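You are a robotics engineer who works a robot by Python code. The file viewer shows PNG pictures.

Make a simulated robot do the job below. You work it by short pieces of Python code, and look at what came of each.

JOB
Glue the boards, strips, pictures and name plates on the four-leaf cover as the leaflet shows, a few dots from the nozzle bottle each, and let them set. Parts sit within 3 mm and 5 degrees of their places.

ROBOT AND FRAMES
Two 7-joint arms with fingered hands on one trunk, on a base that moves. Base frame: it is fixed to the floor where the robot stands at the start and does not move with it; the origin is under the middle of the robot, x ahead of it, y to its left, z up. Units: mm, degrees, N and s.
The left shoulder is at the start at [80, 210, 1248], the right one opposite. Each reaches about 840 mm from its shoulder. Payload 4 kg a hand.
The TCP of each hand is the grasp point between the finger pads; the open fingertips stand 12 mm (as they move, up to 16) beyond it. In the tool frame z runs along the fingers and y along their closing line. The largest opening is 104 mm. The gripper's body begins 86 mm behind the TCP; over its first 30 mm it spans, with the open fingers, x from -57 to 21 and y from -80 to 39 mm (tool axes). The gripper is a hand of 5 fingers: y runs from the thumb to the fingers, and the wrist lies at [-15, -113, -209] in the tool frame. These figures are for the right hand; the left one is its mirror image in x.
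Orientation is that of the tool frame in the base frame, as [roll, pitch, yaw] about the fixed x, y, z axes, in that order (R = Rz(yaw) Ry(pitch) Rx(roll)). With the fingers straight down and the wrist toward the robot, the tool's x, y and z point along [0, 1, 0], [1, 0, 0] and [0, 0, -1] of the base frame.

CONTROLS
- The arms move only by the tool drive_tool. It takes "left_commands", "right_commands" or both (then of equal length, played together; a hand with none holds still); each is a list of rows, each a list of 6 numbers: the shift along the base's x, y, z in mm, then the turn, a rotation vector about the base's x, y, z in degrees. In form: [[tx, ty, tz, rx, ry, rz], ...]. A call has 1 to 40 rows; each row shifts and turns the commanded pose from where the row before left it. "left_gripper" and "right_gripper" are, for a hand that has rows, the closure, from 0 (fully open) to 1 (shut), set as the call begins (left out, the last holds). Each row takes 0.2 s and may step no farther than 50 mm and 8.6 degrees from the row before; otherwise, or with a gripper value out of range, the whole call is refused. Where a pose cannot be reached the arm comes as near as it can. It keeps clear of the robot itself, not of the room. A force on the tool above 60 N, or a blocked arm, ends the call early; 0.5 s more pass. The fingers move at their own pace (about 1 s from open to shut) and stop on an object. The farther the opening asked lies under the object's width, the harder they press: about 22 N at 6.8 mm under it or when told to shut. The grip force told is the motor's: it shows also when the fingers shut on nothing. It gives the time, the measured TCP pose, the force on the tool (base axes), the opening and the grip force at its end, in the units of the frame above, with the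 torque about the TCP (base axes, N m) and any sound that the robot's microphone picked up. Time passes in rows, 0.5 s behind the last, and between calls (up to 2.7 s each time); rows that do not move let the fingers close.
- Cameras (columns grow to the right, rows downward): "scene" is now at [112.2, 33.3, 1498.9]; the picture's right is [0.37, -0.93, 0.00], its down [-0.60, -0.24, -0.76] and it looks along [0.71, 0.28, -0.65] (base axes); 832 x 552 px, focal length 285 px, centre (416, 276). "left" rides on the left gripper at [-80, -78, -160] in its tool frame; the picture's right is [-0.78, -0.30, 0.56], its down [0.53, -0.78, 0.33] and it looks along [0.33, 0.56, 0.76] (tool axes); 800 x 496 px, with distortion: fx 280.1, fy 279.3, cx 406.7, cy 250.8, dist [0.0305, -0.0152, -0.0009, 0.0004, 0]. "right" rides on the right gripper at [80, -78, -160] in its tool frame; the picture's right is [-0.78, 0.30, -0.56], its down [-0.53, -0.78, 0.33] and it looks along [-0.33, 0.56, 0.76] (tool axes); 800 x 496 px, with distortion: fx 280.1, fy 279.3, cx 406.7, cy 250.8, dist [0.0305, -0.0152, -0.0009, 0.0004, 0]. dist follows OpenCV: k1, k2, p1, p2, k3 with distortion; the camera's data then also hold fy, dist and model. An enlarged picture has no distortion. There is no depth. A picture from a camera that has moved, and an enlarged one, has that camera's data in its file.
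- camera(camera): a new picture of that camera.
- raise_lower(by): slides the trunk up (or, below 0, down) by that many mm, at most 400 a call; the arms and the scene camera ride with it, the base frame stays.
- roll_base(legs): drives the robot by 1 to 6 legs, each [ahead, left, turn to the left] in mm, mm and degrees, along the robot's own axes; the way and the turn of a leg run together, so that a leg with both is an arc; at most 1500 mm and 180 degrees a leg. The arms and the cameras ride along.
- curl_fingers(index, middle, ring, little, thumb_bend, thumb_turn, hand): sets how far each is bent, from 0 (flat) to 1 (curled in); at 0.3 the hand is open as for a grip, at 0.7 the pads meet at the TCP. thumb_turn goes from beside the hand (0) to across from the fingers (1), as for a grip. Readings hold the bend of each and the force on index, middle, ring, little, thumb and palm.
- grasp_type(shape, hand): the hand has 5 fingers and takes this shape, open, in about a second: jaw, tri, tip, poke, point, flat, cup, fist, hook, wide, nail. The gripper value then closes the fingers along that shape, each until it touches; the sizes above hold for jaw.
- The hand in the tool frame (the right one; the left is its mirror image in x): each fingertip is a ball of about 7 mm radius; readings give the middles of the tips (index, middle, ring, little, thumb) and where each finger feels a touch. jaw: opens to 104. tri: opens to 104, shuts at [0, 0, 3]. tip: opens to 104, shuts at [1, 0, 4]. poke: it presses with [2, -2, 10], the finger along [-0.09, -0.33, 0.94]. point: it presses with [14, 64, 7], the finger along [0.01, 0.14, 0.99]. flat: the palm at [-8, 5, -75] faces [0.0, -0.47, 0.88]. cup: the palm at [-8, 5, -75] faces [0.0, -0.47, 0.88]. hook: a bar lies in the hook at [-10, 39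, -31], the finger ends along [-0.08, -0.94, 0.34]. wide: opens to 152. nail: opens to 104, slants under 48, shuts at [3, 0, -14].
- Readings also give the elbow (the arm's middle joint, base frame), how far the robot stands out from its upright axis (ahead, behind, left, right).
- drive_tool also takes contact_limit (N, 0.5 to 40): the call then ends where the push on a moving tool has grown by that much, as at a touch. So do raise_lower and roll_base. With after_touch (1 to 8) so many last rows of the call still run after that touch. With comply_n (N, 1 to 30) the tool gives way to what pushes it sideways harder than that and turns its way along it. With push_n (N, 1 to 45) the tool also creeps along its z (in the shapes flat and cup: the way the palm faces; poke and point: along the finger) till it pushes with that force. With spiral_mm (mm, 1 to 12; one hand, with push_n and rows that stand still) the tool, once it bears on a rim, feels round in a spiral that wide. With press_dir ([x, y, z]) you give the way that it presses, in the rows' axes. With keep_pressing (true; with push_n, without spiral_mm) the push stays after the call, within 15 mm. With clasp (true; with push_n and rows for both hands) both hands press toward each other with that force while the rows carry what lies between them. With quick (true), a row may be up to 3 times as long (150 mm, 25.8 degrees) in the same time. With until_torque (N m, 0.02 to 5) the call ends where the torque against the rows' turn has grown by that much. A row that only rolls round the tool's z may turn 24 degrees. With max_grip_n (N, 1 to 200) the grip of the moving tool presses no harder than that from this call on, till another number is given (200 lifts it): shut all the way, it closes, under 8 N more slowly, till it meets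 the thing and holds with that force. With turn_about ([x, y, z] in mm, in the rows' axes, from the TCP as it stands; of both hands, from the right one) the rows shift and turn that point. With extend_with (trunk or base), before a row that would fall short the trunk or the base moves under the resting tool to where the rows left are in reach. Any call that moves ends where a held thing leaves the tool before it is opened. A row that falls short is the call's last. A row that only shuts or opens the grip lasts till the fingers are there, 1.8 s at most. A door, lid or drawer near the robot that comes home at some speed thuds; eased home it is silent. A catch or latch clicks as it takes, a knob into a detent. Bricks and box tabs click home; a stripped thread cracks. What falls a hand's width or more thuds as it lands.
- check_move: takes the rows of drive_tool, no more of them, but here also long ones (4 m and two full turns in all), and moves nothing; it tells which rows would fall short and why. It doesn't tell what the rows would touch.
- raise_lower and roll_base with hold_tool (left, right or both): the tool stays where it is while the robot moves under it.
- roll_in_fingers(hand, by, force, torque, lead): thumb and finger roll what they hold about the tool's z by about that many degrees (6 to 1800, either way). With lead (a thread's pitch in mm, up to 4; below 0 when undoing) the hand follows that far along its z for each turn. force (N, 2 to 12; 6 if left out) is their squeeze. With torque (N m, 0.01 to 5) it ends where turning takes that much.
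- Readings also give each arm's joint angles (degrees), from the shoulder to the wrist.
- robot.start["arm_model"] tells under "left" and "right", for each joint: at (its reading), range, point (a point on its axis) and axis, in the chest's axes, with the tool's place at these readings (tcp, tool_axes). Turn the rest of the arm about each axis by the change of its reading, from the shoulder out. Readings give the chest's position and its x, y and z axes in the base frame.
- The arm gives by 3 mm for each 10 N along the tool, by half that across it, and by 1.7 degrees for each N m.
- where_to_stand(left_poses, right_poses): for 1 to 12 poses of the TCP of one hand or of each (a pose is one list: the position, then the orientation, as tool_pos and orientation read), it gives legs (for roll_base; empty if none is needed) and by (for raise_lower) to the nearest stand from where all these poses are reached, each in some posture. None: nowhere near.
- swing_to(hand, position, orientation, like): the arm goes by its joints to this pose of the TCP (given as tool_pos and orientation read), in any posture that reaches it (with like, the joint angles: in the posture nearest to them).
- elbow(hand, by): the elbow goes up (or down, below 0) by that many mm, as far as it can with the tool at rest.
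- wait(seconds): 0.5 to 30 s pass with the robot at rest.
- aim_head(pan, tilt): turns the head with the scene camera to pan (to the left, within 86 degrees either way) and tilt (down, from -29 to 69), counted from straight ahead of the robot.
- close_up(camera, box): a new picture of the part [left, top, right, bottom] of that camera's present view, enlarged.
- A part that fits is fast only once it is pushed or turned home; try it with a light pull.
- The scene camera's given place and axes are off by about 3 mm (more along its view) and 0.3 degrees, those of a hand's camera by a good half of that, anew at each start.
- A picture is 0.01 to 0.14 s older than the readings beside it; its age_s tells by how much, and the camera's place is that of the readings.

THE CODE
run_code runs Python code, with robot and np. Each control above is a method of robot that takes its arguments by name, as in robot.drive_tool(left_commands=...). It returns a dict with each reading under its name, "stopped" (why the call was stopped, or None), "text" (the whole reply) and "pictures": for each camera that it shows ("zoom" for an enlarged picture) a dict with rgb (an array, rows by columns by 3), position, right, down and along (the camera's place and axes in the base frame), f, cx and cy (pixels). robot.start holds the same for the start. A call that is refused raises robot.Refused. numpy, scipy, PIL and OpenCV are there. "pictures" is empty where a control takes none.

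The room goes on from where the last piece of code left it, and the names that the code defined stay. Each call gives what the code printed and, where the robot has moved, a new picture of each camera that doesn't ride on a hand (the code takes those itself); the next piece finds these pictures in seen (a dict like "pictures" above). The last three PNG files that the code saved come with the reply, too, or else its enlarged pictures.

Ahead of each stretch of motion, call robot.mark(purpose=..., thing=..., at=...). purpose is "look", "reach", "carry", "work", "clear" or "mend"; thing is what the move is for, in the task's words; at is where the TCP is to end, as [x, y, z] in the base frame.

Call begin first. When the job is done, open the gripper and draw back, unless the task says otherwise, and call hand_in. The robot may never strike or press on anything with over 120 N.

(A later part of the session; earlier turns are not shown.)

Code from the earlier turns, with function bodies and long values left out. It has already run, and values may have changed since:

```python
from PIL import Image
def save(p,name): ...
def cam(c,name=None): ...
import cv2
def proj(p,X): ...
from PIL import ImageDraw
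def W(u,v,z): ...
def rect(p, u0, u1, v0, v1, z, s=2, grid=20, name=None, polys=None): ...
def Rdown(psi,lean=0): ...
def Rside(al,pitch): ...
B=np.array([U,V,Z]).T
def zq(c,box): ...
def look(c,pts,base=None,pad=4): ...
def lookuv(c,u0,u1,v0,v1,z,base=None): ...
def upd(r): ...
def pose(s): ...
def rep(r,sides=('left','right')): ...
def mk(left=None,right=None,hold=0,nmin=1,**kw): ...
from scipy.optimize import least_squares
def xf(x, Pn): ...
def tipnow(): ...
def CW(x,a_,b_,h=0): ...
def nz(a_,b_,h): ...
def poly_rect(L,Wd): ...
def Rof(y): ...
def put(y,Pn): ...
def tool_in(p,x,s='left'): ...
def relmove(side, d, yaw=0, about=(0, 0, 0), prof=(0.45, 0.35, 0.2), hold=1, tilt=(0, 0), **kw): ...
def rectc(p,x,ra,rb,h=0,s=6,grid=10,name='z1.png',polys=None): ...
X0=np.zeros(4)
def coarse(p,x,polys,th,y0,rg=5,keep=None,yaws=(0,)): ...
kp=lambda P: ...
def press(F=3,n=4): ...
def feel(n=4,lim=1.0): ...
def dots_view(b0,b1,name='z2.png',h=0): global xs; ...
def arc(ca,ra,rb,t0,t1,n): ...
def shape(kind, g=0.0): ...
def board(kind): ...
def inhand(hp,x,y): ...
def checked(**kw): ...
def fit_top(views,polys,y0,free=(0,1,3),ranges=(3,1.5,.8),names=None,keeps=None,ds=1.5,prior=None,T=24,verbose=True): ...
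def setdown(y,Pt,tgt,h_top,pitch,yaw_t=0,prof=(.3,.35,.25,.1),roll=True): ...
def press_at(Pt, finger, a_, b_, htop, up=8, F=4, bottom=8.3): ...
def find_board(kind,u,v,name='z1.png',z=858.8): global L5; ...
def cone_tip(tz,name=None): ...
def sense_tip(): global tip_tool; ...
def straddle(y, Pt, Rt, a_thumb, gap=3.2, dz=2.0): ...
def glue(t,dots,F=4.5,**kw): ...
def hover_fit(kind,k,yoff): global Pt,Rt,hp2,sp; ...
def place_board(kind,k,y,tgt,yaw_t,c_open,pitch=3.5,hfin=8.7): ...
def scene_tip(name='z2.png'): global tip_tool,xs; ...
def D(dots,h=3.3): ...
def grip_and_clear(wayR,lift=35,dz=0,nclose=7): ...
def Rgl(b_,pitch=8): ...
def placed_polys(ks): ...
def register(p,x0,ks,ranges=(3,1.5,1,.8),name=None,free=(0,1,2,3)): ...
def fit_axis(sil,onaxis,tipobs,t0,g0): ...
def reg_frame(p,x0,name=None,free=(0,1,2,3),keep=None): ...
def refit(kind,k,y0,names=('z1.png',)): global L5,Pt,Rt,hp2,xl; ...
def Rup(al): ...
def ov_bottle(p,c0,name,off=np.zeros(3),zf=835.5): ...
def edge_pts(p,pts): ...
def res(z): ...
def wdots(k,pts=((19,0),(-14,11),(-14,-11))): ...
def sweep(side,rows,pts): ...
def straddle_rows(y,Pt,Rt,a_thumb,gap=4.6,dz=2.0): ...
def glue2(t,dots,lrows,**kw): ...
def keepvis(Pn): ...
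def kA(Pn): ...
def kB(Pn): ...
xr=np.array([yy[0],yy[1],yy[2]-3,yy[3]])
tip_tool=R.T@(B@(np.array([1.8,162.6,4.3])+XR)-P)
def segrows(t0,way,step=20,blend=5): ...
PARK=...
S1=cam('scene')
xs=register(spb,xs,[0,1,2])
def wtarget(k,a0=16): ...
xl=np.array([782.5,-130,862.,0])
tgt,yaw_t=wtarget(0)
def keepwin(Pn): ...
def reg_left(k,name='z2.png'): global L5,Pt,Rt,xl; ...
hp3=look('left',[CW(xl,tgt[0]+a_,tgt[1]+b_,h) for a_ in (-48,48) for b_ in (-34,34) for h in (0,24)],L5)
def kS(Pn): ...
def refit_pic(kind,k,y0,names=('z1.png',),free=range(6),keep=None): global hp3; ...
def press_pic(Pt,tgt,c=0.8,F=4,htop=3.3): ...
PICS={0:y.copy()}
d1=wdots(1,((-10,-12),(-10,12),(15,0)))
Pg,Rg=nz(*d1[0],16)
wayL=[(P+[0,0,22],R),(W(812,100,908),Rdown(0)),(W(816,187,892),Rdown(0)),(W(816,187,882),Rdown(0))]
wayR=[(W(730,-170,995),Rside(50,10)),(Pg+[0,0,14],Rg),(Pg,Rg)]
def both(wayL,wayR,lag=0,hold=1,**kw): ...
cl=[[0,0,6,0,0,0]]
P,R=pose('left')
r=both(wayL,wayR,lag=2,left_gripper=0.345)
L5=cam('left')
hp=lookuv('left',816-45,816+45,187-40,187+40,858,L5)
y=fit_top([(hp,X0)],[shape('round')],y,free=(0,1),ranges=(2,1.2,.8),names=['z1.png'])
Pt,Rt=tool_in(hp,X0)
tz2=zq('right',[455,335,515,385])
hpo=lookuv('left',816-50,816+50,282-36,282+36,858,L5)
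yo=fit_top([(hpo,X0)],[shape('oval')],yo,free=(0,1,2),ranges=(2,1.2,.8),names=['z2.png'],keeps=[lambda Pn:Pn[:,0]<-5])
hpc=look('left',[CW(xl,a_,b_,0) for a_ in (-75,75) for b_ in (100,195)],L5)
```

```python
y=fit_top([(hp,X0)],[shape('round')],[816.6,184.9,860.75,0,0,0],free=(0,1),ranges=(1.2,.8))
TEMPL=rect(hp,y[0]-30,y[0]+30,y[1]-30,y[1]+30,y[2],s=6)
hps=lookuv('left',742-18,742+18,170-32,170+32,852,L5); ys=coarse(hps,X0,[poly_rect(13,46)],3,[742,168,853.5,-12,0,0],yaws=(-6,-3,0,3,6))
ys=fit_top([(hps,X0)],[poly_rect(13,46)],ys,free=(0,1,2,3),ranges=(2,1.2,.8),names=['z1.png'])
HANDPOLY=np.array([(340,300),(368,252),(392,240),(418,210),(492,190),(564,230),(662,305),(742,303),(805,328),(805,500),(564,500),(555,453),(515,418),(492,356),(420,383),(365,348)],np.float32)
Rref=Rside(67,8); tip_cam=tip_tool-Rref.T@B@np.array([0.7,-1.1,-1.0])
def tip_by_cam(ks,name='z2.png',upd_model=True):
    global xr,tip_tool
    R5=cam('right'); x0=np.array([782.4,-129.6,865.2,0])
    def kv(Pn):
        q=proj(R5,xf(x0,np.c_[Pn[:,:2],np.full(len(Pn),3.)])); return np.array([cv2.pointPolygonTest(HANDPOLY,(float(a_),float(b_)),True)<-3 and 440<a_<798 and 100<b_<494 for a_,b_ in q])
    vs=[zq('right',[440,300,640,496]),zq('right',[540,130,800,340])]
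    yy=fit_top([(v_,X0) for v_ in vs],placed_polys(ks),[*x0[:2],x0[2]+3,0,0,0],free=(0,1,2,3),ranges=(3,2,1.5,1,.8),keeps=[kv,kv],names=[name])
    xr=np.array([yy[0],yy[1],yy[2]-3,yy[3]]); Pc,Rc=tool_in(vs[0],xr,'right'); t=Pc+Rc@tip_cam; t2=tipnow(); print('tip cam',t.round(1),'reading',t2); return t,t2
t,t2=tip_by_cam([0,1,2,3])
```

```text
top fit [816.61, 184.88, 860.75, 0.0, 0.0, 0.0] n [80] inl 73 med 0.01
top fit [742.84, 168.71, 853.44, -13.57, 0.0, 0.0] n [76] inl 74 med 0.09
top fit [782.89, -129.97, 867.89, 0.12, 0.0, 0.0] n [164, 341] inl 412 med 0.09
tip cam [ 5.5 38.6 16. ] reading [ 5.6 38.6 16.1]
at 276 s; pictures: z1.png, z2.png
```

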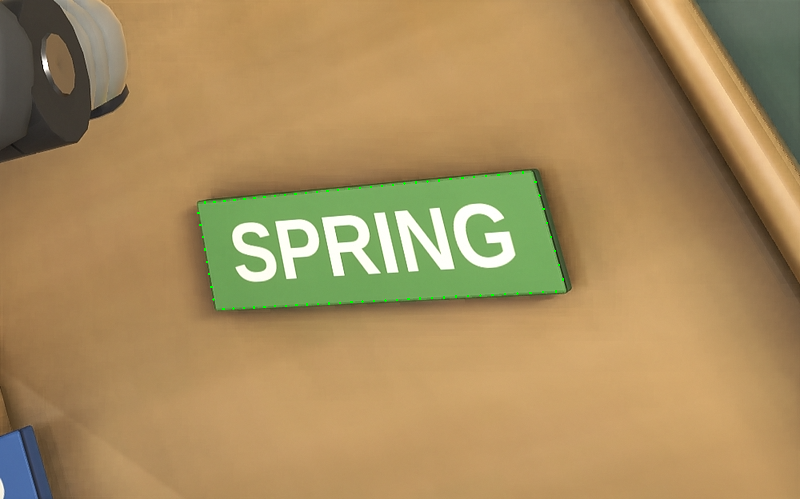

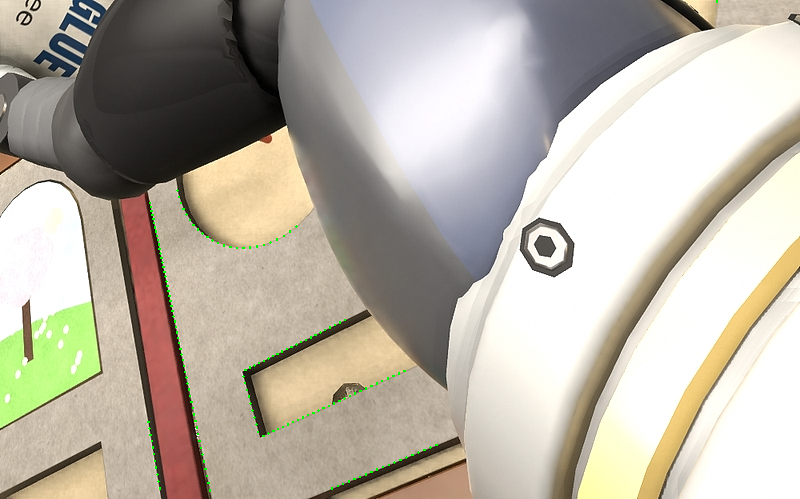

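```python
SPRING0=ys.copy()
def dabs(dots,lrows=None,h=2.8,up=13,hmax=3.7,dz=0.):
    for i,(a_,b_) in enumerate(dots):
        t0=tipnow()+[0,0,dz]
        if i==0: way=[(a_,b_,max(t0[2]-5,9)),(a_,b_,h)] if np.hypot(t0[0]-a_,t0[1]-b_)>2.5 else [(a_,b_,h)]; rows=segrows(t0,way,step=9)
        else: rows=[[0]*6]*wait_+segrows(t0,[(t0[0],t0[1],up),(a_,b_,up),(a_,b_,h)],step=18)
        rows=rows+[[0]*6]; kw={}
        if i==0 and lrows:
            n=max(len(rows),len(lrows)+1); rows=[[0]*6]*(n-len(rows))+rows; kw=dict(left_commands=lrows+[[0]*6]*(n-len(lrows)))
        tx=robot.check_move(right_commands=rows,**kw)['text'].split('\n')[0]
        if 'every row' not in tx: raise RuntimeError(tx)
        r=robot.drive_tool(right_commands=rows,**kw); upd(r); t1=tipnow()+[0,0,dz]; wait_=1; print('dab',t1,r['stopped'] or '',r['clock'])
        if r['stopped']: return r
        if t1[2]>hmax:
            r=robot.drive_tool(right_commands=[[0,0,h-.3-t1[2],0,0,0],[0]*6]); upd(r); print('   ->',tipnow()+[0,0,dz])
    r=robot.drive_tool(right_commands=[[0]*6]); upd(r); print(r['right_finger forces']); return r
lr,tg=straddle_rows(y,Pt,Rt,-29,gap=4.2,dz=1.8); print(tg)
dd=D(d1,3)
robot.mark(purpose='work',thing='three glue dots in the round window; left fingers astride the summer picture',at=nz(*dd[-1],3)[0].tolist())
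r=dabs(dd,lr,dz=0.4)
L5=cam('left'); hp=lookuv('left',816-50,816+50,185-36,185+36,860,L5)
y=fit_top([(hp,X0)],[shape('round')],y,free=(0,1,2),ranges=(3,2,1.2,.8),names=['z1.png']); Pt,Rt=tool_in(hp,X0); print(Pt,Pt-y[:3])
sp=look('scene',[CW(xs,a_,b_,hh) for a_ in (-85,85) for b_ in (0,100) for hh in (0,10)],S1); rectc(sp,xs,(-80,80),(0,100),0,5,10,'z2.png')
tz2=zq('right',[455,335,535,425]); save(tz2,'z3.png')
```

```text
[816.91055232 185.07675778 862.55      ]
dab [ 7.2 38.   2.8]  276.9
dab [ 4.2 64.1  3. ]  278.3
dab [33.2 49.6  2. ]  280.0
[3.1, 2.2, 0.0, 0.0, 5.1, 0.0]
top fit [815.92, 184.61, 859.41, 0.0, 0.0, 0.0] n [69] inl 62 med 0.06
[815.97545813 185.09708373 860.74283406] [0.05081564 0.49195658 1.33379751]
at 280 s; pictures: scene, z1.png, z2.png, z3.png
```

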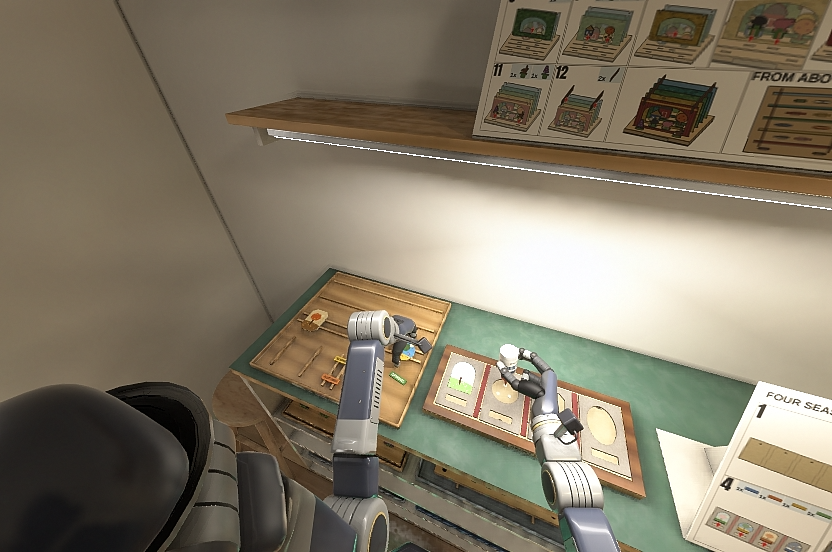

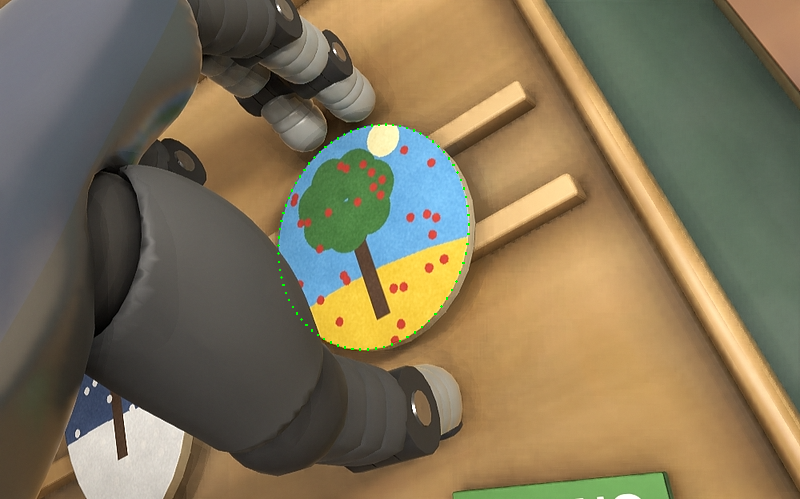

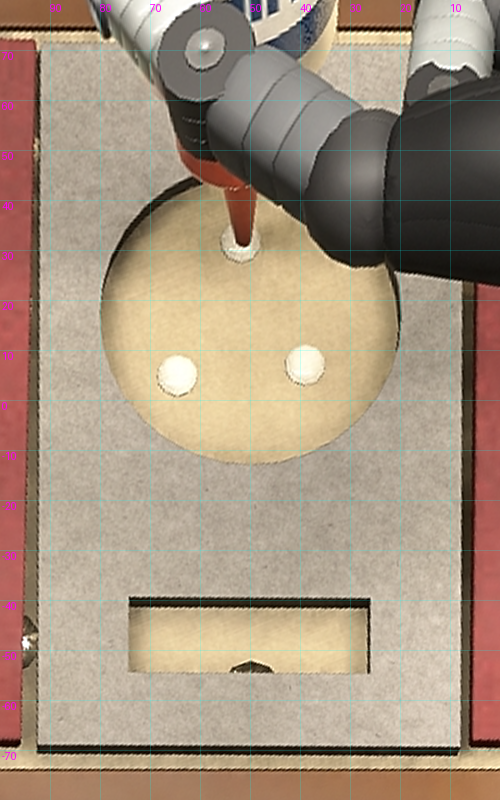

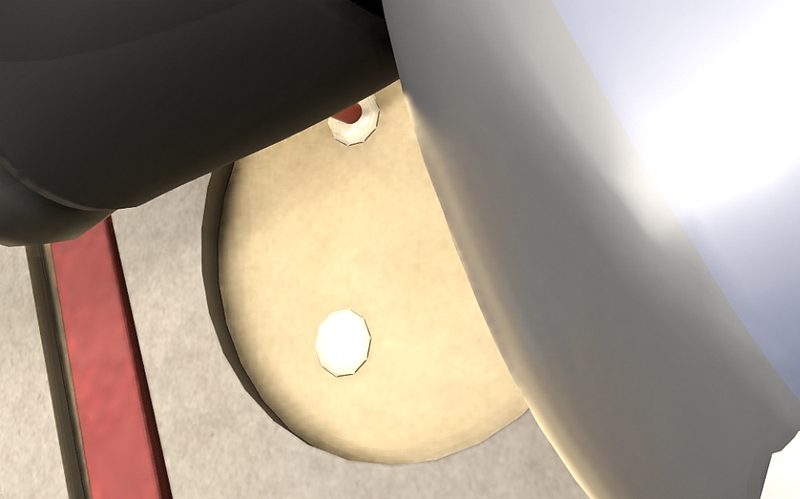

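```python
P,R=pose('right'); wayR=[(P+[0,0,32],R)]+PARK[1]
robot.mark(purpose='carry',thing='summer picture off its rails; bottle out of the way',at=(pose('left')[0]+[0,0,35]).tolist())
r=grip_and_clear(wayR,lift=35,dz=0.3)
L5=cam('left'); hp=lookuv('left',816-50,816+50,185-36,185+36,894,L5); Pt,Rt=tool_in(hp,X0)
y=coarse(hp,X0,[shape('round')],3,[Pt[0],Pt[1],Pt[2]-1.8,0,0,0])
y=fit_top([(hp,X0)],[shape('round')],y,free=(0,1,2,4,5),ranges=(2,1.2,.8),names=['z1.png'],prior=[0,0,0,0,.1,.3]); print(Pt,y[:3]-Pt)
def round_yaw(p,x,y,name=None):
    s=6; n=60*s; aa=30-(np.arange(n)+.5)/s; A,Bb=np.meshgrid(aa,aa,indexing='ij')
    q=proj(p,xf(x,put(y,np.c_[A.ravel(),Bb.ravel(),np.zeros(n*n)]))).reshape(n,n,2).astype(np.float32)
    im=cv2.remap(np.asarray(p['rgb']).astype(np.uint8),q[...,0]-.5,q[...,1]-.5,cv2.INTER_CUBIC)
    def feat(I):
        I=I.astype(np.float32); g=cv2.GaussianBlur(I,(0,0),1.5); m=np.sqrt(sum(cv2.Sobel(g[...,c],cv2.CV_32F,1,0)**2+cv2.Sobel(g[...,c],cv2.CV_32F,0,1)**2 for c in range(3))); return cv2.GaussianBlur(np.minimum(m,80),(0,0),1.5)
    mask=((A**2+Bb**2<26**2)&~((Bb>14)&(A<0))).astype(np.uint8); M=np.eye(2,3,dtype=np.float32)
    cc,M=cv2.findTransformECC(feat(TEMPL),feat(im),M,cv2.MOTION_EUCLIDEAN,(3,200,1e-6),mask,1)
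    ang=-np.degrees(np.arctan2(M[1,0],M[0,0])); c0=M@[n/2,n/2,1]-n/2
    if name: Image.fromarray(np.hstack([TEMPL,im])).save(name)
    print('round yaw',round(y[3]+ang,2),'cc',round(cc,2),'shift',(-c0[::-1]/s).round(2)); return y[3]+ang
y[3]=round_yaw(hp,X0,y,'z2.png')
```

```text
t 283.9 stopped: None 
  left uvz [815.5 183.6 896.8] ori [-179.9, 0.0, 99.8] F [-0.4, -0.1, -1.0] w 53.1 gf 5.0 ff [2.0, 2.8, 0.1, 0.0, 4.8, 0.0]
     tips [[-9.1, 33.2, 3.8], [9.0, 32.7, 4.4], [24.6, -4.9, -64.1], [36.8, -5.7, -68.8], [-1.0, -36.1, 3.4]] q [-39, 25, 55, 100, -8, -79, -21]
['left_touch: [[-6.5, 27.6, 3.7], [6.9, 27.8, 4.7], -, -, [-0.5, -30.3, 2.9]]', 'right_touch: [[8.0, 18.0, 2.7], [-9.0, 17.6, 2.9], -, -, [0.5, -18.6, 1.5]]']
top fit [816.46, 185.16, 889.24, 0.0, 3.87, -0.44] n [67] inl 38 med 0.2
[815.59004352 184.05147966 895.66048455] [ 0.86517965  1.10541365 -6.4242505 ]
round yaw 0.03 cc 0.87 shift [-0.83  0.61]
at 284 s; pictures: scene, z1.png, z2.png
```

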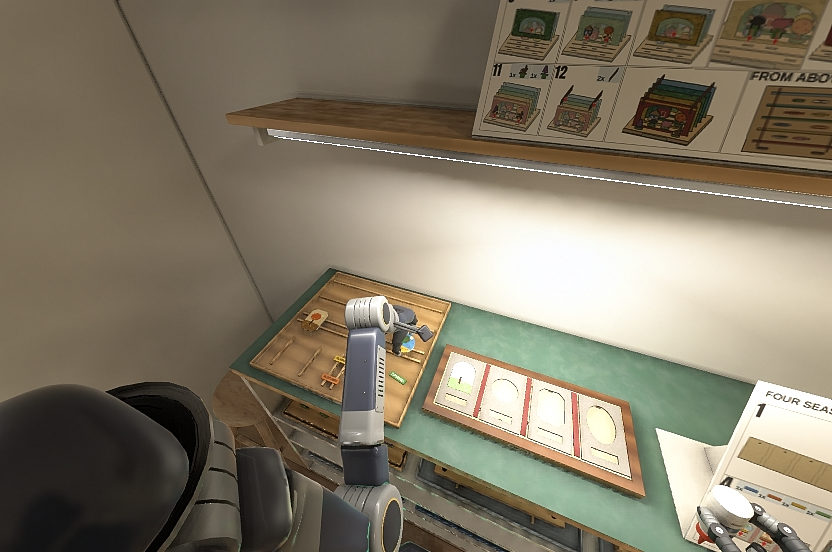

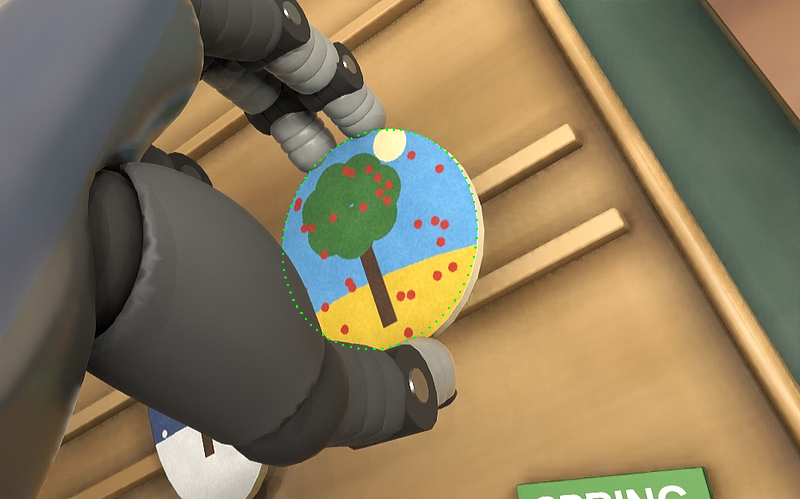

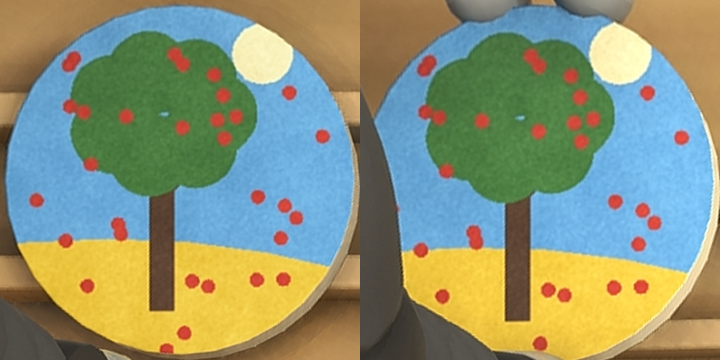

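```python
def red_blobs(im,amin,amax):
    im=im.astype(float); m=((im[...,0]>1.55*im[...,1])&(im[...,0]>1.6*im[...,2])&(im[...,0]>130)&(im[...,2]>.6*im[...,1])).astype(np.uint8)
    n,lab,stt,cen=cv2.connectedComponentsWithStats(m); return np.array([cen[i]+.5 for i in range(1,n) if amin<stt[i,4]<amax])
rb=red_blobs(TEMPL,100,190); RD=np.c_[30-rb[:,1]/6,30-rb[:,0]/6,np.zeros(len(rb))]; RD=RD[np.hypot(RD[:,0],RD[:,1])<26.5]; print(len(RD))
def fit_round(p,x,y0,name=None,free=range(6)):
    y=np.array(y0,float); free=list(free); ob=red_blobs(np.asarray(p['rgb']),12,400); mm=p['f']/((xf(x,y[None,:3])[0]-p['position'])@p['along'])
    for tol in (2.8,1.2,.6):
        q=proj(p,xf(x,put(y,RD))); dist=np.linalg.norm(q[:,None]-ob[None],axis=2); j=dist.argmin(1); ok=dist.min(1)<tol*mm
        def res(z):
            yy=y.copy(); yy[free]=z; return (proj(p,xf(x,put(yy,RD[ok])))-ob[j[ok]]).ravel()
        s=least_squares(res,y[free],loss='cauchy',f_scale=.15*tol*mm); y[free]=s.x
    print('round',y.round(2).tolist(),'n',ok.sum(),'rms px',np.sqrt((s.fun**2).mean()).round(2))
    if name:
        I=Image.fromarray(np.asarray(p['rgb']).astype(np.uint8)); d=ImageDraw.Draw(I)
        for qq in proj(p,xf(x,put(y,np.vstack([RD,np.c_[shape('round'),np.zeros(80)]])))): d.ellipse([qq[0]-.8,qq[1]-.8,qq[0]+.8,qq[1]+.8],fill=(0,255,0))
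        I.save(name)
    return y
y=fit_round(hp,X0,[Pt[0]-1.2,Pt[1],Pt[2]-2,0,0,0],'z1.png'); print(y[:3]-Pt)
```

```text
15
round [813.03, 183.16, 894.57, -0.13, 1.25, -0.48] n 14 rms px 0.08
[-2.55965036 -0.88664168 -1.08645974]
at 284 s; pictures: z1.png
```

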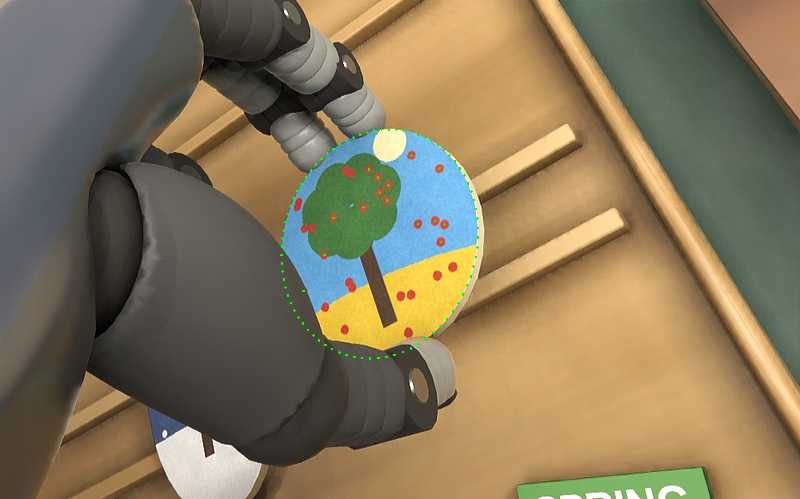

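```python
rel=y[:3]-Pt; xl=np.array([781.6,-130.6,864.,0.05])
tgt,yaw_t=wtarget(1); Pd=W(xl[0]+tgt[0]-rel[0]-.5,xl[1]+tgt[1]-rel[1],xl[2]+22); P,R=pose('left')
robot.mark(purpose='carry',thing='summer picture into the round window',at=(Pd-[0,0,6]).tolist())
Rl=Rdown(0.2)
r=checked(left=[(W(810,60,905),Rl),(Pd+[0,0,9],Rl),(Pd,Rl)],hold=1,step=42)
def refit_round(y0,name='z1.png'):
    global hp3
    reg_left(1,'z2.png')
    hp3=look('left',[CW(xl,tgt[0]+a_,tgt[1]+b_,h) for a_ in (-40,40) for b_ in (-36,36) for h in (0,20)],L5); save(hp3,'z3.png')
    if y0 is None: y0=[*(Pt+rel),0,0,0]
    y=fit_round(hp3,xl,y0,name); print('  off',(y[:2]-tgt).round(2),'yaw',round(y[3]-yaw_t,2),'rel',(y[:3]-Pt).round(2)); return y
y=refit_round(None)
```

```text
t 286.9 stopped: None 
  left uvz [799.4 -79.4 885.5] ori [179.7, -0.2, 99.4] F [0.2, -0.5, -0.1] w 52.6 gf 4.5 ff [2.7, 2.4, 0.0, 0.0, 4.7, 0.0]
     tips [[-7.8, 32.3, 3.8], [9.0, 32.7, 4.4], [24.6, -4.9, -64.1], [36.8, -5.7, -68.8], [0.6, -34.4, 2.9]] q [-67, 32, 43, 85, -36, -73, 21]
reg [ 7.8233e+02 -1.3126e+02  8.6310e+02  1.0000e-01]
TCP [18.68 51.69 22.  ]
round [16.56, 51.53, 20.93, -1.57, 0.6, 0.11] n 14 rms px 0.06
  off [0.96 1.26] yaw -1.22 rel [-2.12 -0.16 -1.07]
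at 287 s; pictures: scene, z2.png, z3.png, z1.png
```

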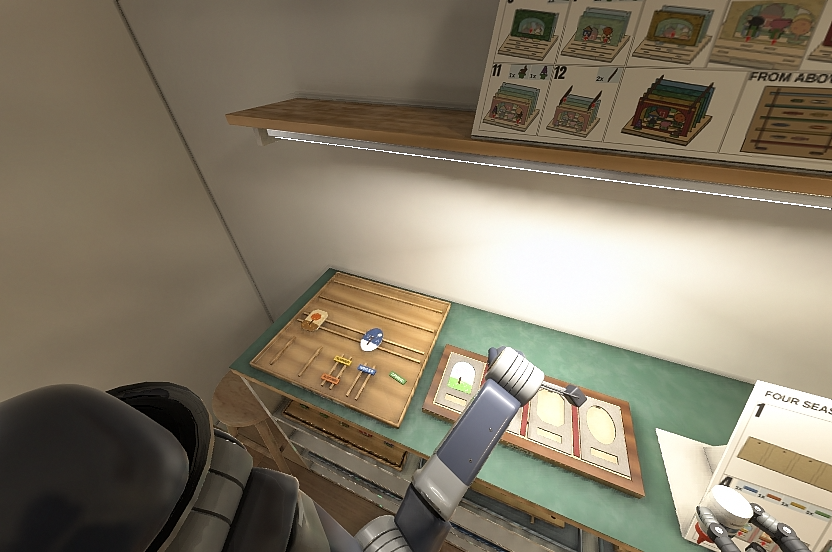

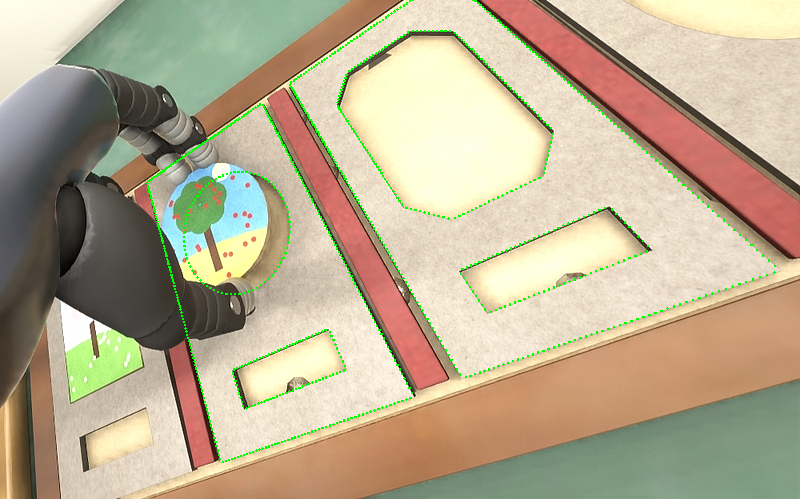

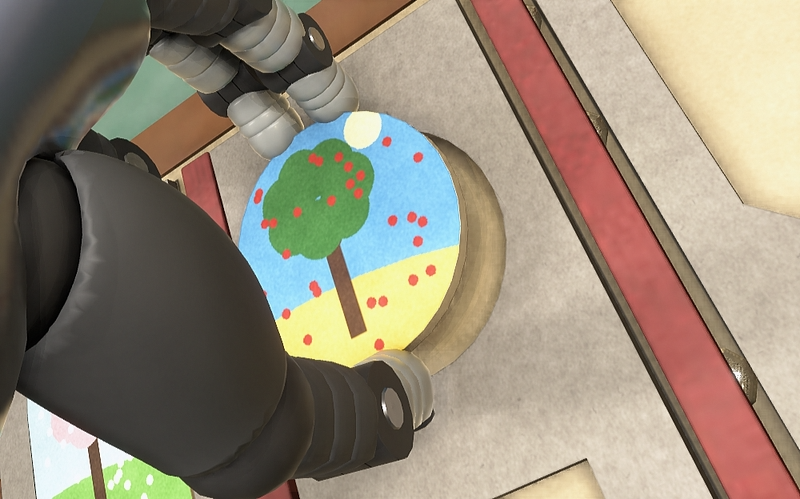

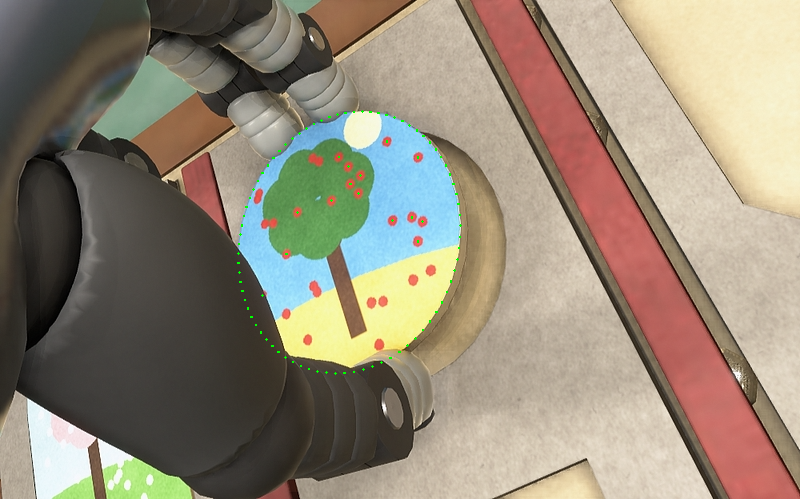

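```python
r=setdown(y,Pt,tgt+[.2,0],y[2]-(Pt[2]-16.3),y[5],0,prof=(.45,.35,.2),roll=False); print(r['left_wrist_force'],r['left_finger forces'])
rel=y[:3]-Pt; y=refit_round(None)
ok=np.hypot(*(y[:2]-tgt-[.15,0]))<.55
if ok:
    r=robot.drive_tool(left_commands=[[0]*6]*2,left_gripper=0.36); rep(r,[])
    y=refit_round([*y[:2],3.5,y[3],0,0])
print(ok)
```

```text
[0.0, 0.5, 0.0] [2.3, 2.6, 0.0, 0.0, 4.7, 0.0]
reg [ 7.8195e+02 -1.2979e+02  8.6314e+02  8.0000e-02]
TCP [16.9  51.19 16.46]
round [14.36, 50.7, 15.7, 0.31, 1.46, 0.4] n 14 rms px 0.08
  off [-1.24  0.43] yaw 0.66 rel [-2.54 -0.49 -0.75]
False
at 288 s; pictures: scene, z2.png, z3.png, z1.png
```

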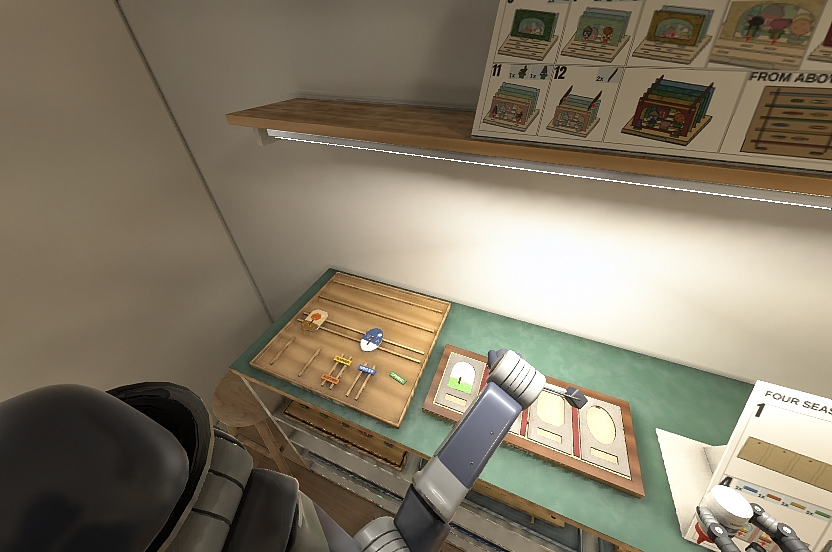

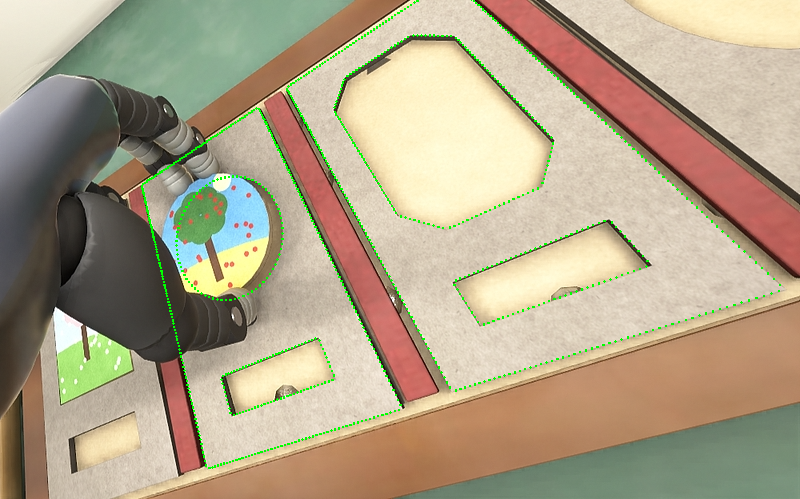

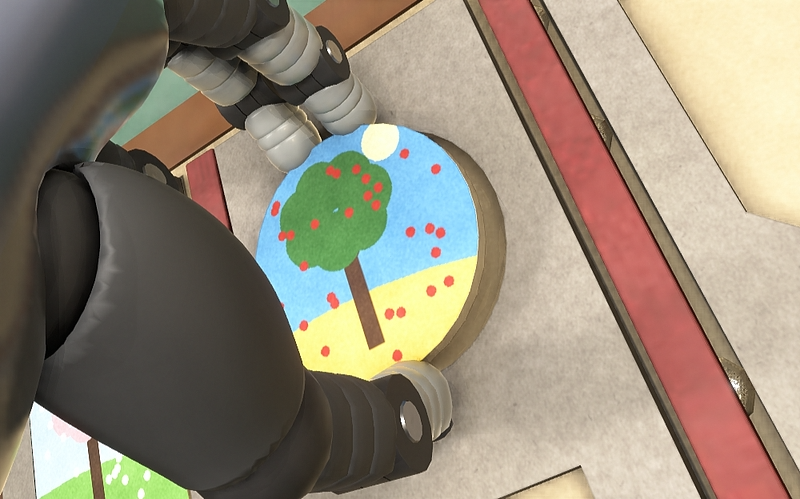

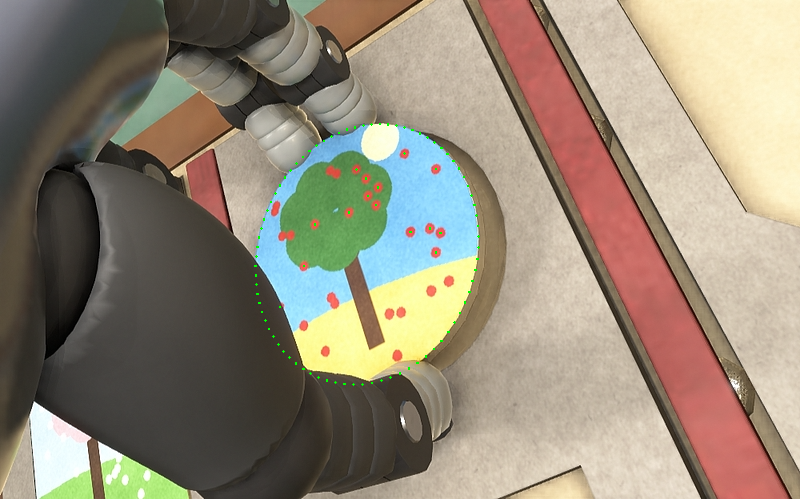

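```python
r=relmove('left',[1.25,-.35,-.5],prof=(.6,.4)); print(r['left_wrist_force'],r['left_finger forces'])
rel=y[:3]-Pt; y=refit_round(None)
ok=np.hypot(*(y[:2]-tgt-[.15,0]))<.55
if ok:
    r=robot.drive_tool(left_commands=[[0]*6]*2,left_gripper=0.36); rep(r,[])
    y=refit_round([*y[:2],3.5,y[3],0,0])
print(ok)
```

```text
[0.1, 0.5, 0.1] [2.6, 2.5, 0.1, 0.1, 5.0, 0.0]
reg [ 7.8296e+02 -1.3062e+02  8.6317e+02  1.3000e-01]
TCP [17.87 51.12 15.9 ]
round [15.27, 49.99, 14.87, 1.57, 1.56, -0.05] n 14 rms px 0.07
  off [-0.33 -0.28] yaw 1.92 rel [-2.6  -1.13 -1.03]
False
at 289 s; pictures: scene, z2.png, z3.png, z1.png
```

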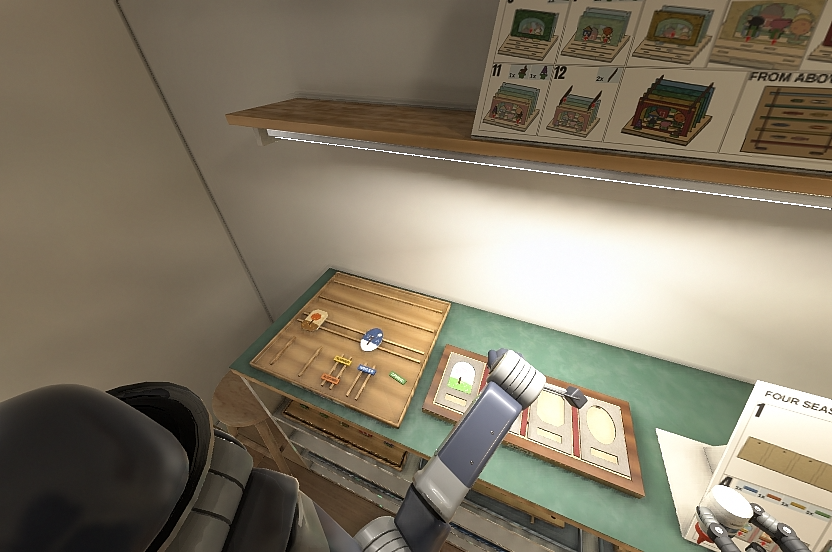

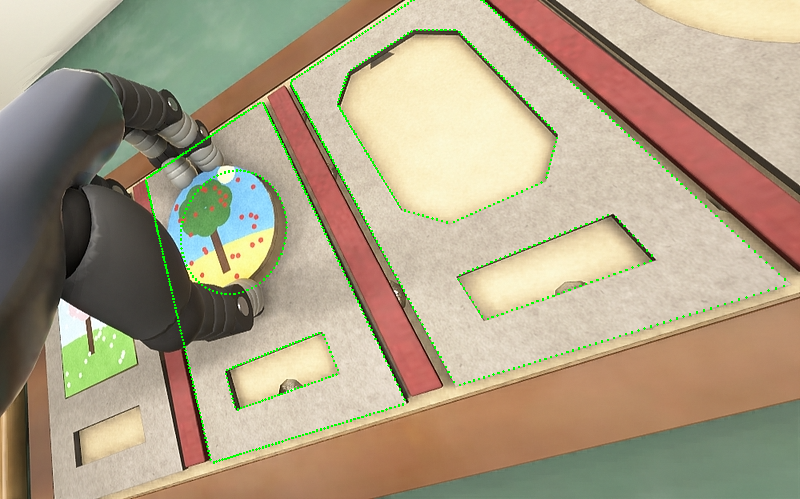

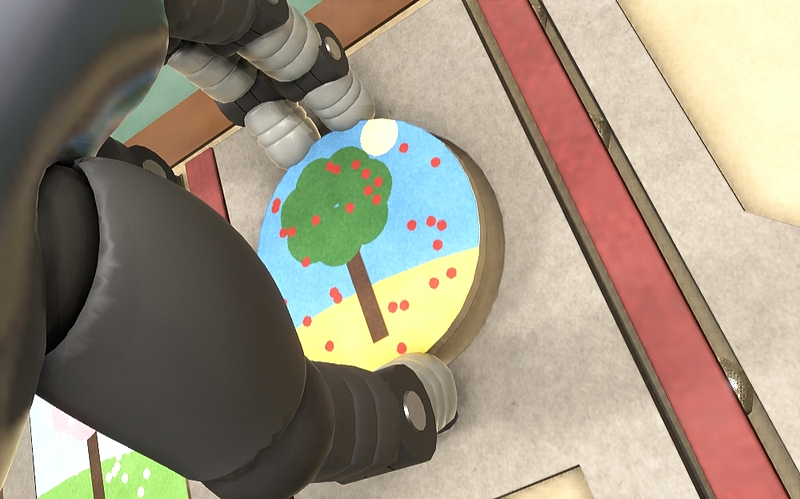

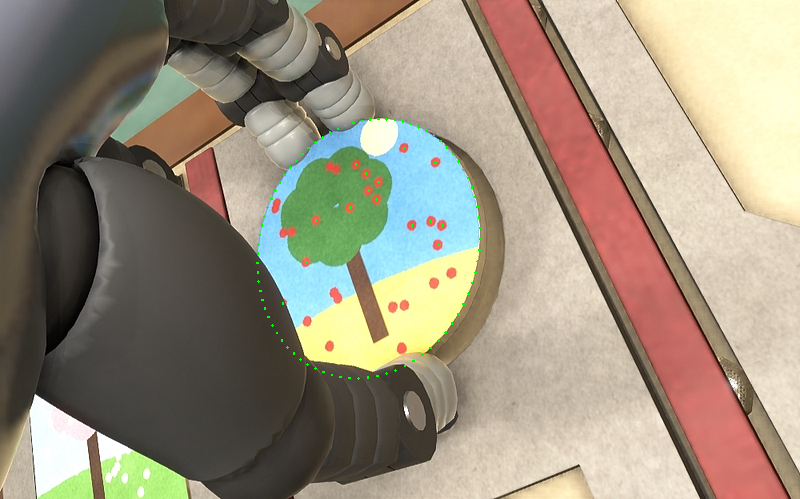

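```python
r=robot.drive_tool(left_commands=[[0]*6]*2,left_gripper=0.36); rep(r,[])
y=refit_round([*y[:2],3.5,y[3],0,0])
```

```text
t 290.2 stopped: None 
reg [ 7.8285e+02 -1.3052e+02  8.6318e+02  1.2000e-01]
TCP [17.99 51.09 15.97]
round [15.36, 50.03, 3.89, 1.26, -0.06, 0.12] n 15 rms px 0.06
  off [-0.24 -0.25] yaw 1.61 rel [ -2.63  -1.06 -12.08]
at 290 s; pictures: scene, z2.png, z3.png, z1.png
```

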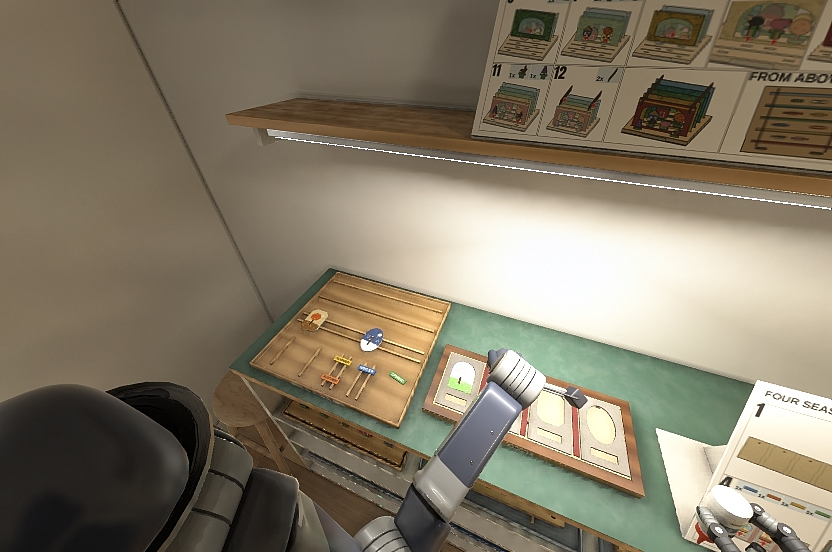

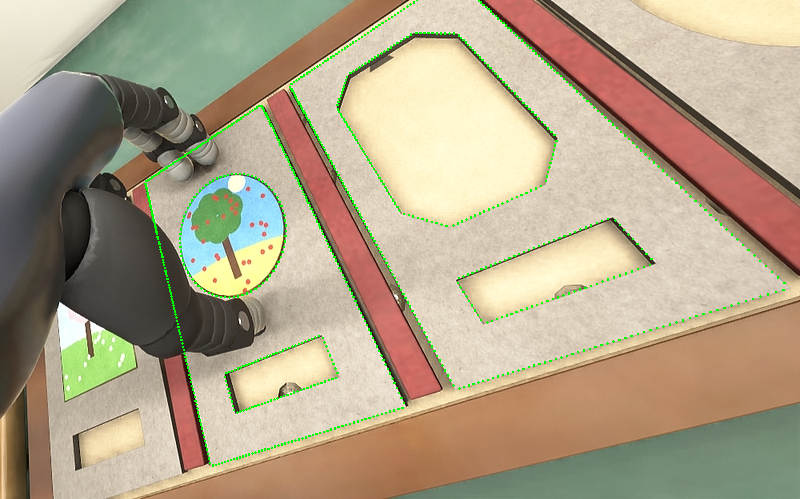

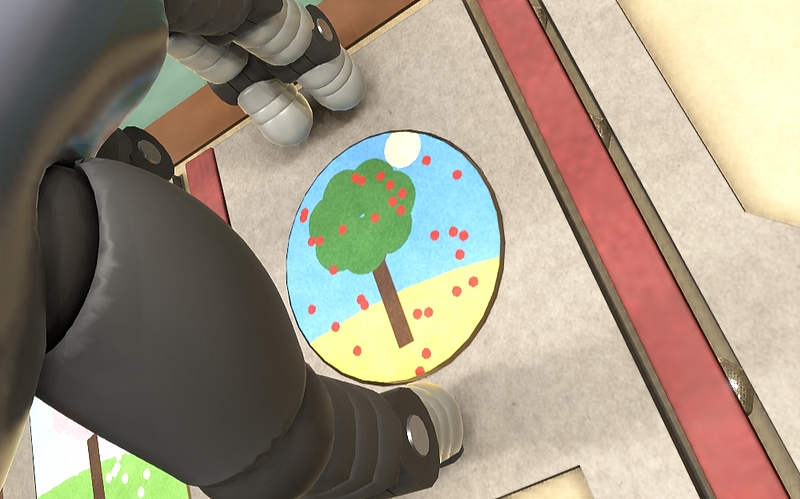

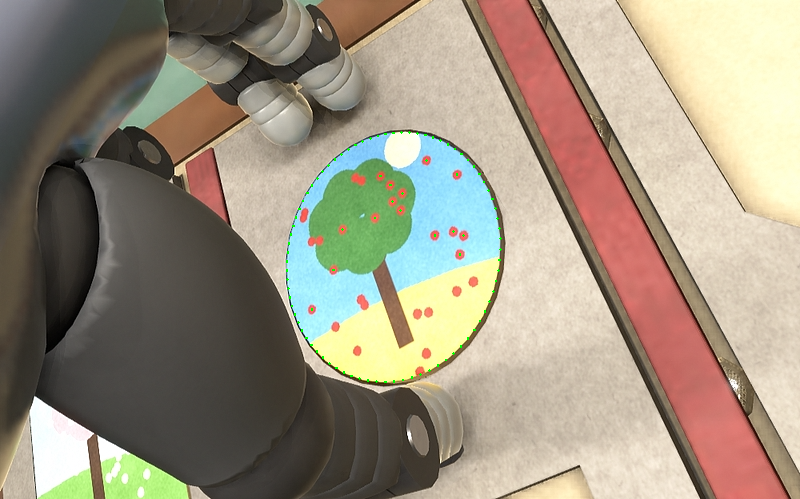

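```python
def press_pic(Pt,tgt,c=0.85,F=4,htop=3.6,da=12):
    d=np.array([tgt[0]+da-Pt[0],tgt[1]-Pt[1],htop+12.6-Pt[2]])
    r=robot.drive_tool(left_commands=[[0,0,5,0,0,0]]); upd(r)
    rows=[list(B@[d[0]*.5,d[1]*.5,0])+[0,0,0]]*2+[[0]*6,[0,0,(d[2]-5)*.6,0,0,0],[0,0,(d[2]-5)*.4,0,0,0]]
    r=robot.drive_tool(left_commands=rows,left_gripper=c); upd(r)
    return press(F,4)
robot.mark(purpose='work',thing='press the summer picture onto its glue',at=(pose('left')[0]+B@[10,0,-2]).tolist())
r=press_pic(Pt,tgt,da=11); print(r['left_fingertips'])
y=refit_round([*y[:2],3.3,y[3],0,0]); PICS[1]=y.copy()
```

```text
press [808.3 -82.  876.7] [0.2, 1.3, 4.6] [0.0, 0.0, 0.1, 0.0, 4.8, 0.0] None t 293.2
[[-9.2, 13.7, 4.1], [9.0, 15.4, 3.1], [24.9, -7.9, -56.6], [35.8, -7.7, -62.3], [0.2, -16.7, 3.0]]
reg [ 7.8129e+02 -1.3101e+02  8.6395e+02  1.7000e-01]
TCP [26.8  49.34 14.35]
round [15.52, 50.13, 3.72, 1.11, -0.13, -0.16] n 13 rms px 0.16
  off [-0.08 -0.14] yaw 1.46 rel [-11.28   0.79 -10.63]
at 293 s; pictures: scene, z2.png, z3.png, z1.png
```

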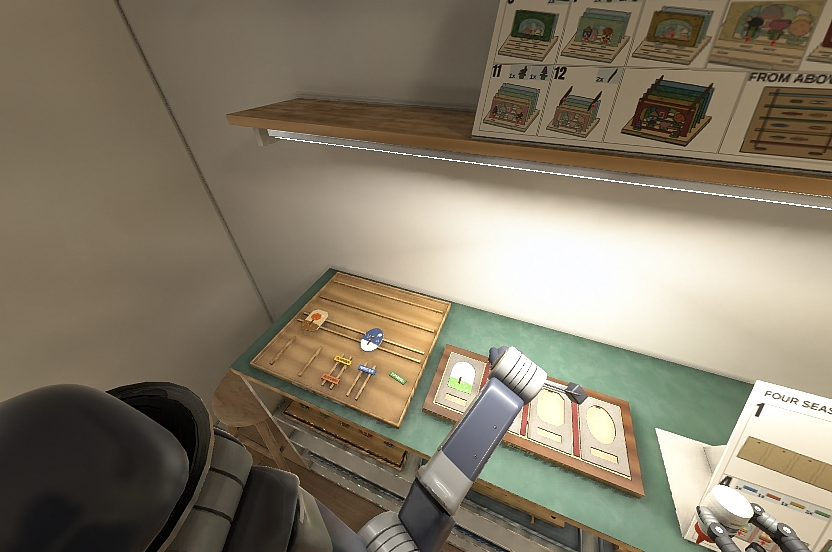

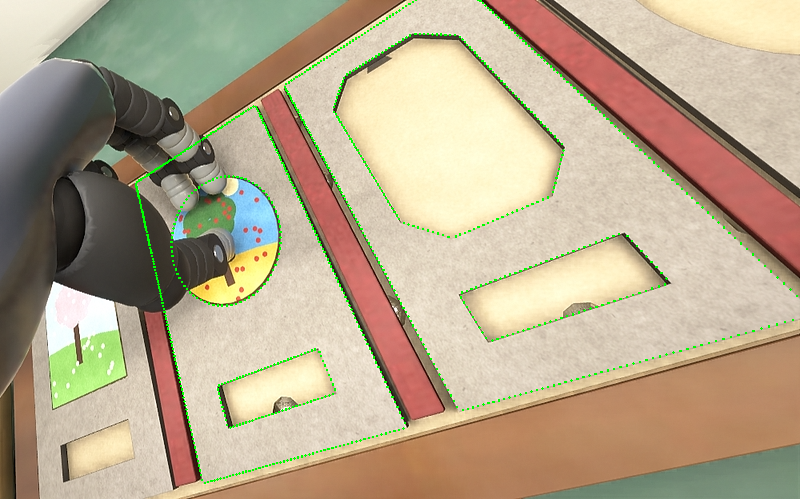

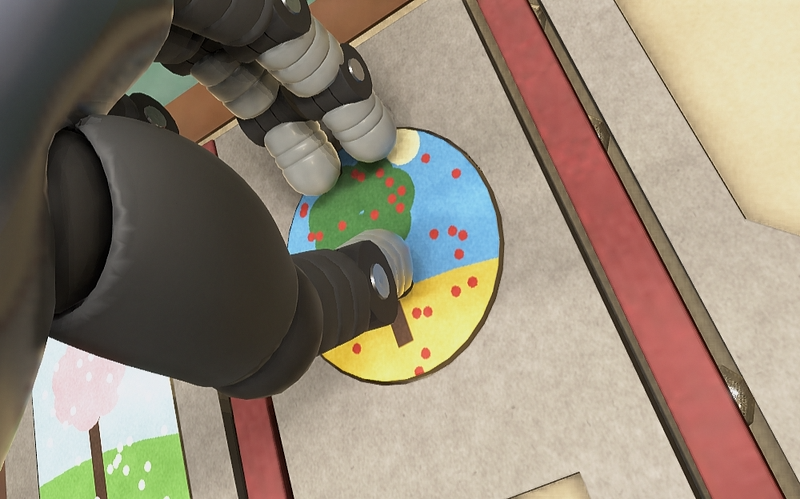

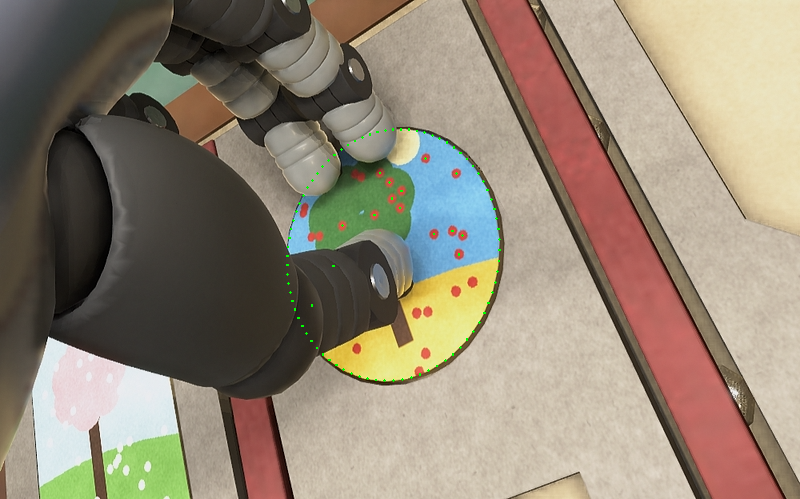

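```python
robot.mark(purpose='reach',thing='autumn picture; nozzle to the eight-sided window',at=W(815.5,470,882).tolist())
r=robot.drive_tool(left_commands=[[0,0,6,0,0,0]]); upd(r); P,R=pose('left')
d2=wdots(2,((-15,-11),(-15,11),(19,0))); Pg,Rg=nz(*d2[0],16)
wayL=[(P+[0,0,18],R),(W(815,60,910),Rdown(0)),(W(815.5,400,908),Rdown(0)),(W(815.5,470,893),Rdown(0)),(W(815.5,470,882),Rdown(0))]
wayR=[(W(730,-260,995),Rside(44,10)),(Pg+[0,0,14],Rg),(Pg,Rg)]
r=both(wayL,wayR,lag=3,left_gripper=0.175)
def find_pic(kind,u,v,z=859.5,name='z1.png'):
    global L5,hp
    L5=cam('left'); hp=lookuv('left',u-52,u+52,v-38,v+38,z,L5)
    y=coarse(hp,X0,[shape(kind)],3,[u,v,z,0,0,0])
    y=fit_top([(hp,X0)],[shape(kind)],y,free=(0,1,2,3),ranges=(2,1.2,.8),names=[name]); Pt,Rt=tool_in(hp,X0); print('TCP',Pt.round(2),(Pt-y[:3]).round(2)); return y,Pt,Rt
y,Pt,Rt=find_pic('oct',815.5,470)
rect(hp,y[0]-45,y[0]+45,y[1]-35,y[1]+35,y[2],s=7,grid=10,name='z3.png')
t,t2=tip_by_cam([0,1,2,3])
```

```text
t 298.5 stopped: None 
  left uvz [814.6 469.2 881. ] ori [180.0, 0.2, 99.7] F [-0.2, 0.3, -0.5] w 86.9 gf 0.2 ff [0.0, 0.0, 0.1, 0.0, 0.0, 0.2]
     tips [[-9.0, 49.7, 3.8], [8.8, 49.7, 4.5], [24.9, -7.9, -56.6], [35.8, -7.7, -62.3], [-0.3, -51.6, 2.5]] q [16, 46, 53, 68, -2, -82, -64]
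  right uvz [ 793.9 -179.7  964. ] ori [179.2, -81.9, 59.7] F [-0.3, -0.1, -0.8] w 32.3 gf 5.1 ff [3.0, 1.9, 0.0, 0.1, 4.8, 0.0]
     tips [[8.2, 23.5, 3.9], [-9.3, 23.0, 4.4], [-24.4, -5.6, -63.8], [-36.5, -5.8, -69.2], [0.3, -25.1, 2.8]] q [-45, -23, 34, 106, 1, -3, 97]
top fit [813.73, 470.04, 860.95, -0.3, 0.0, 0.0] n [135] inl 95 med 0.09
TCP [815.91 470.89 881.57] [ 2.18  0.85 20.62]
top fit [783.88, -129.43, 869.03, 0.24, 0.0, 0.0] n [186, 125] inl 255 med 0.07
tip cam [  0.5 -60.4  16.6] reading [  1.3 -60.6  16.6]
at 299 s; pictures: scene, z1.png, z3.png, z2.png
```

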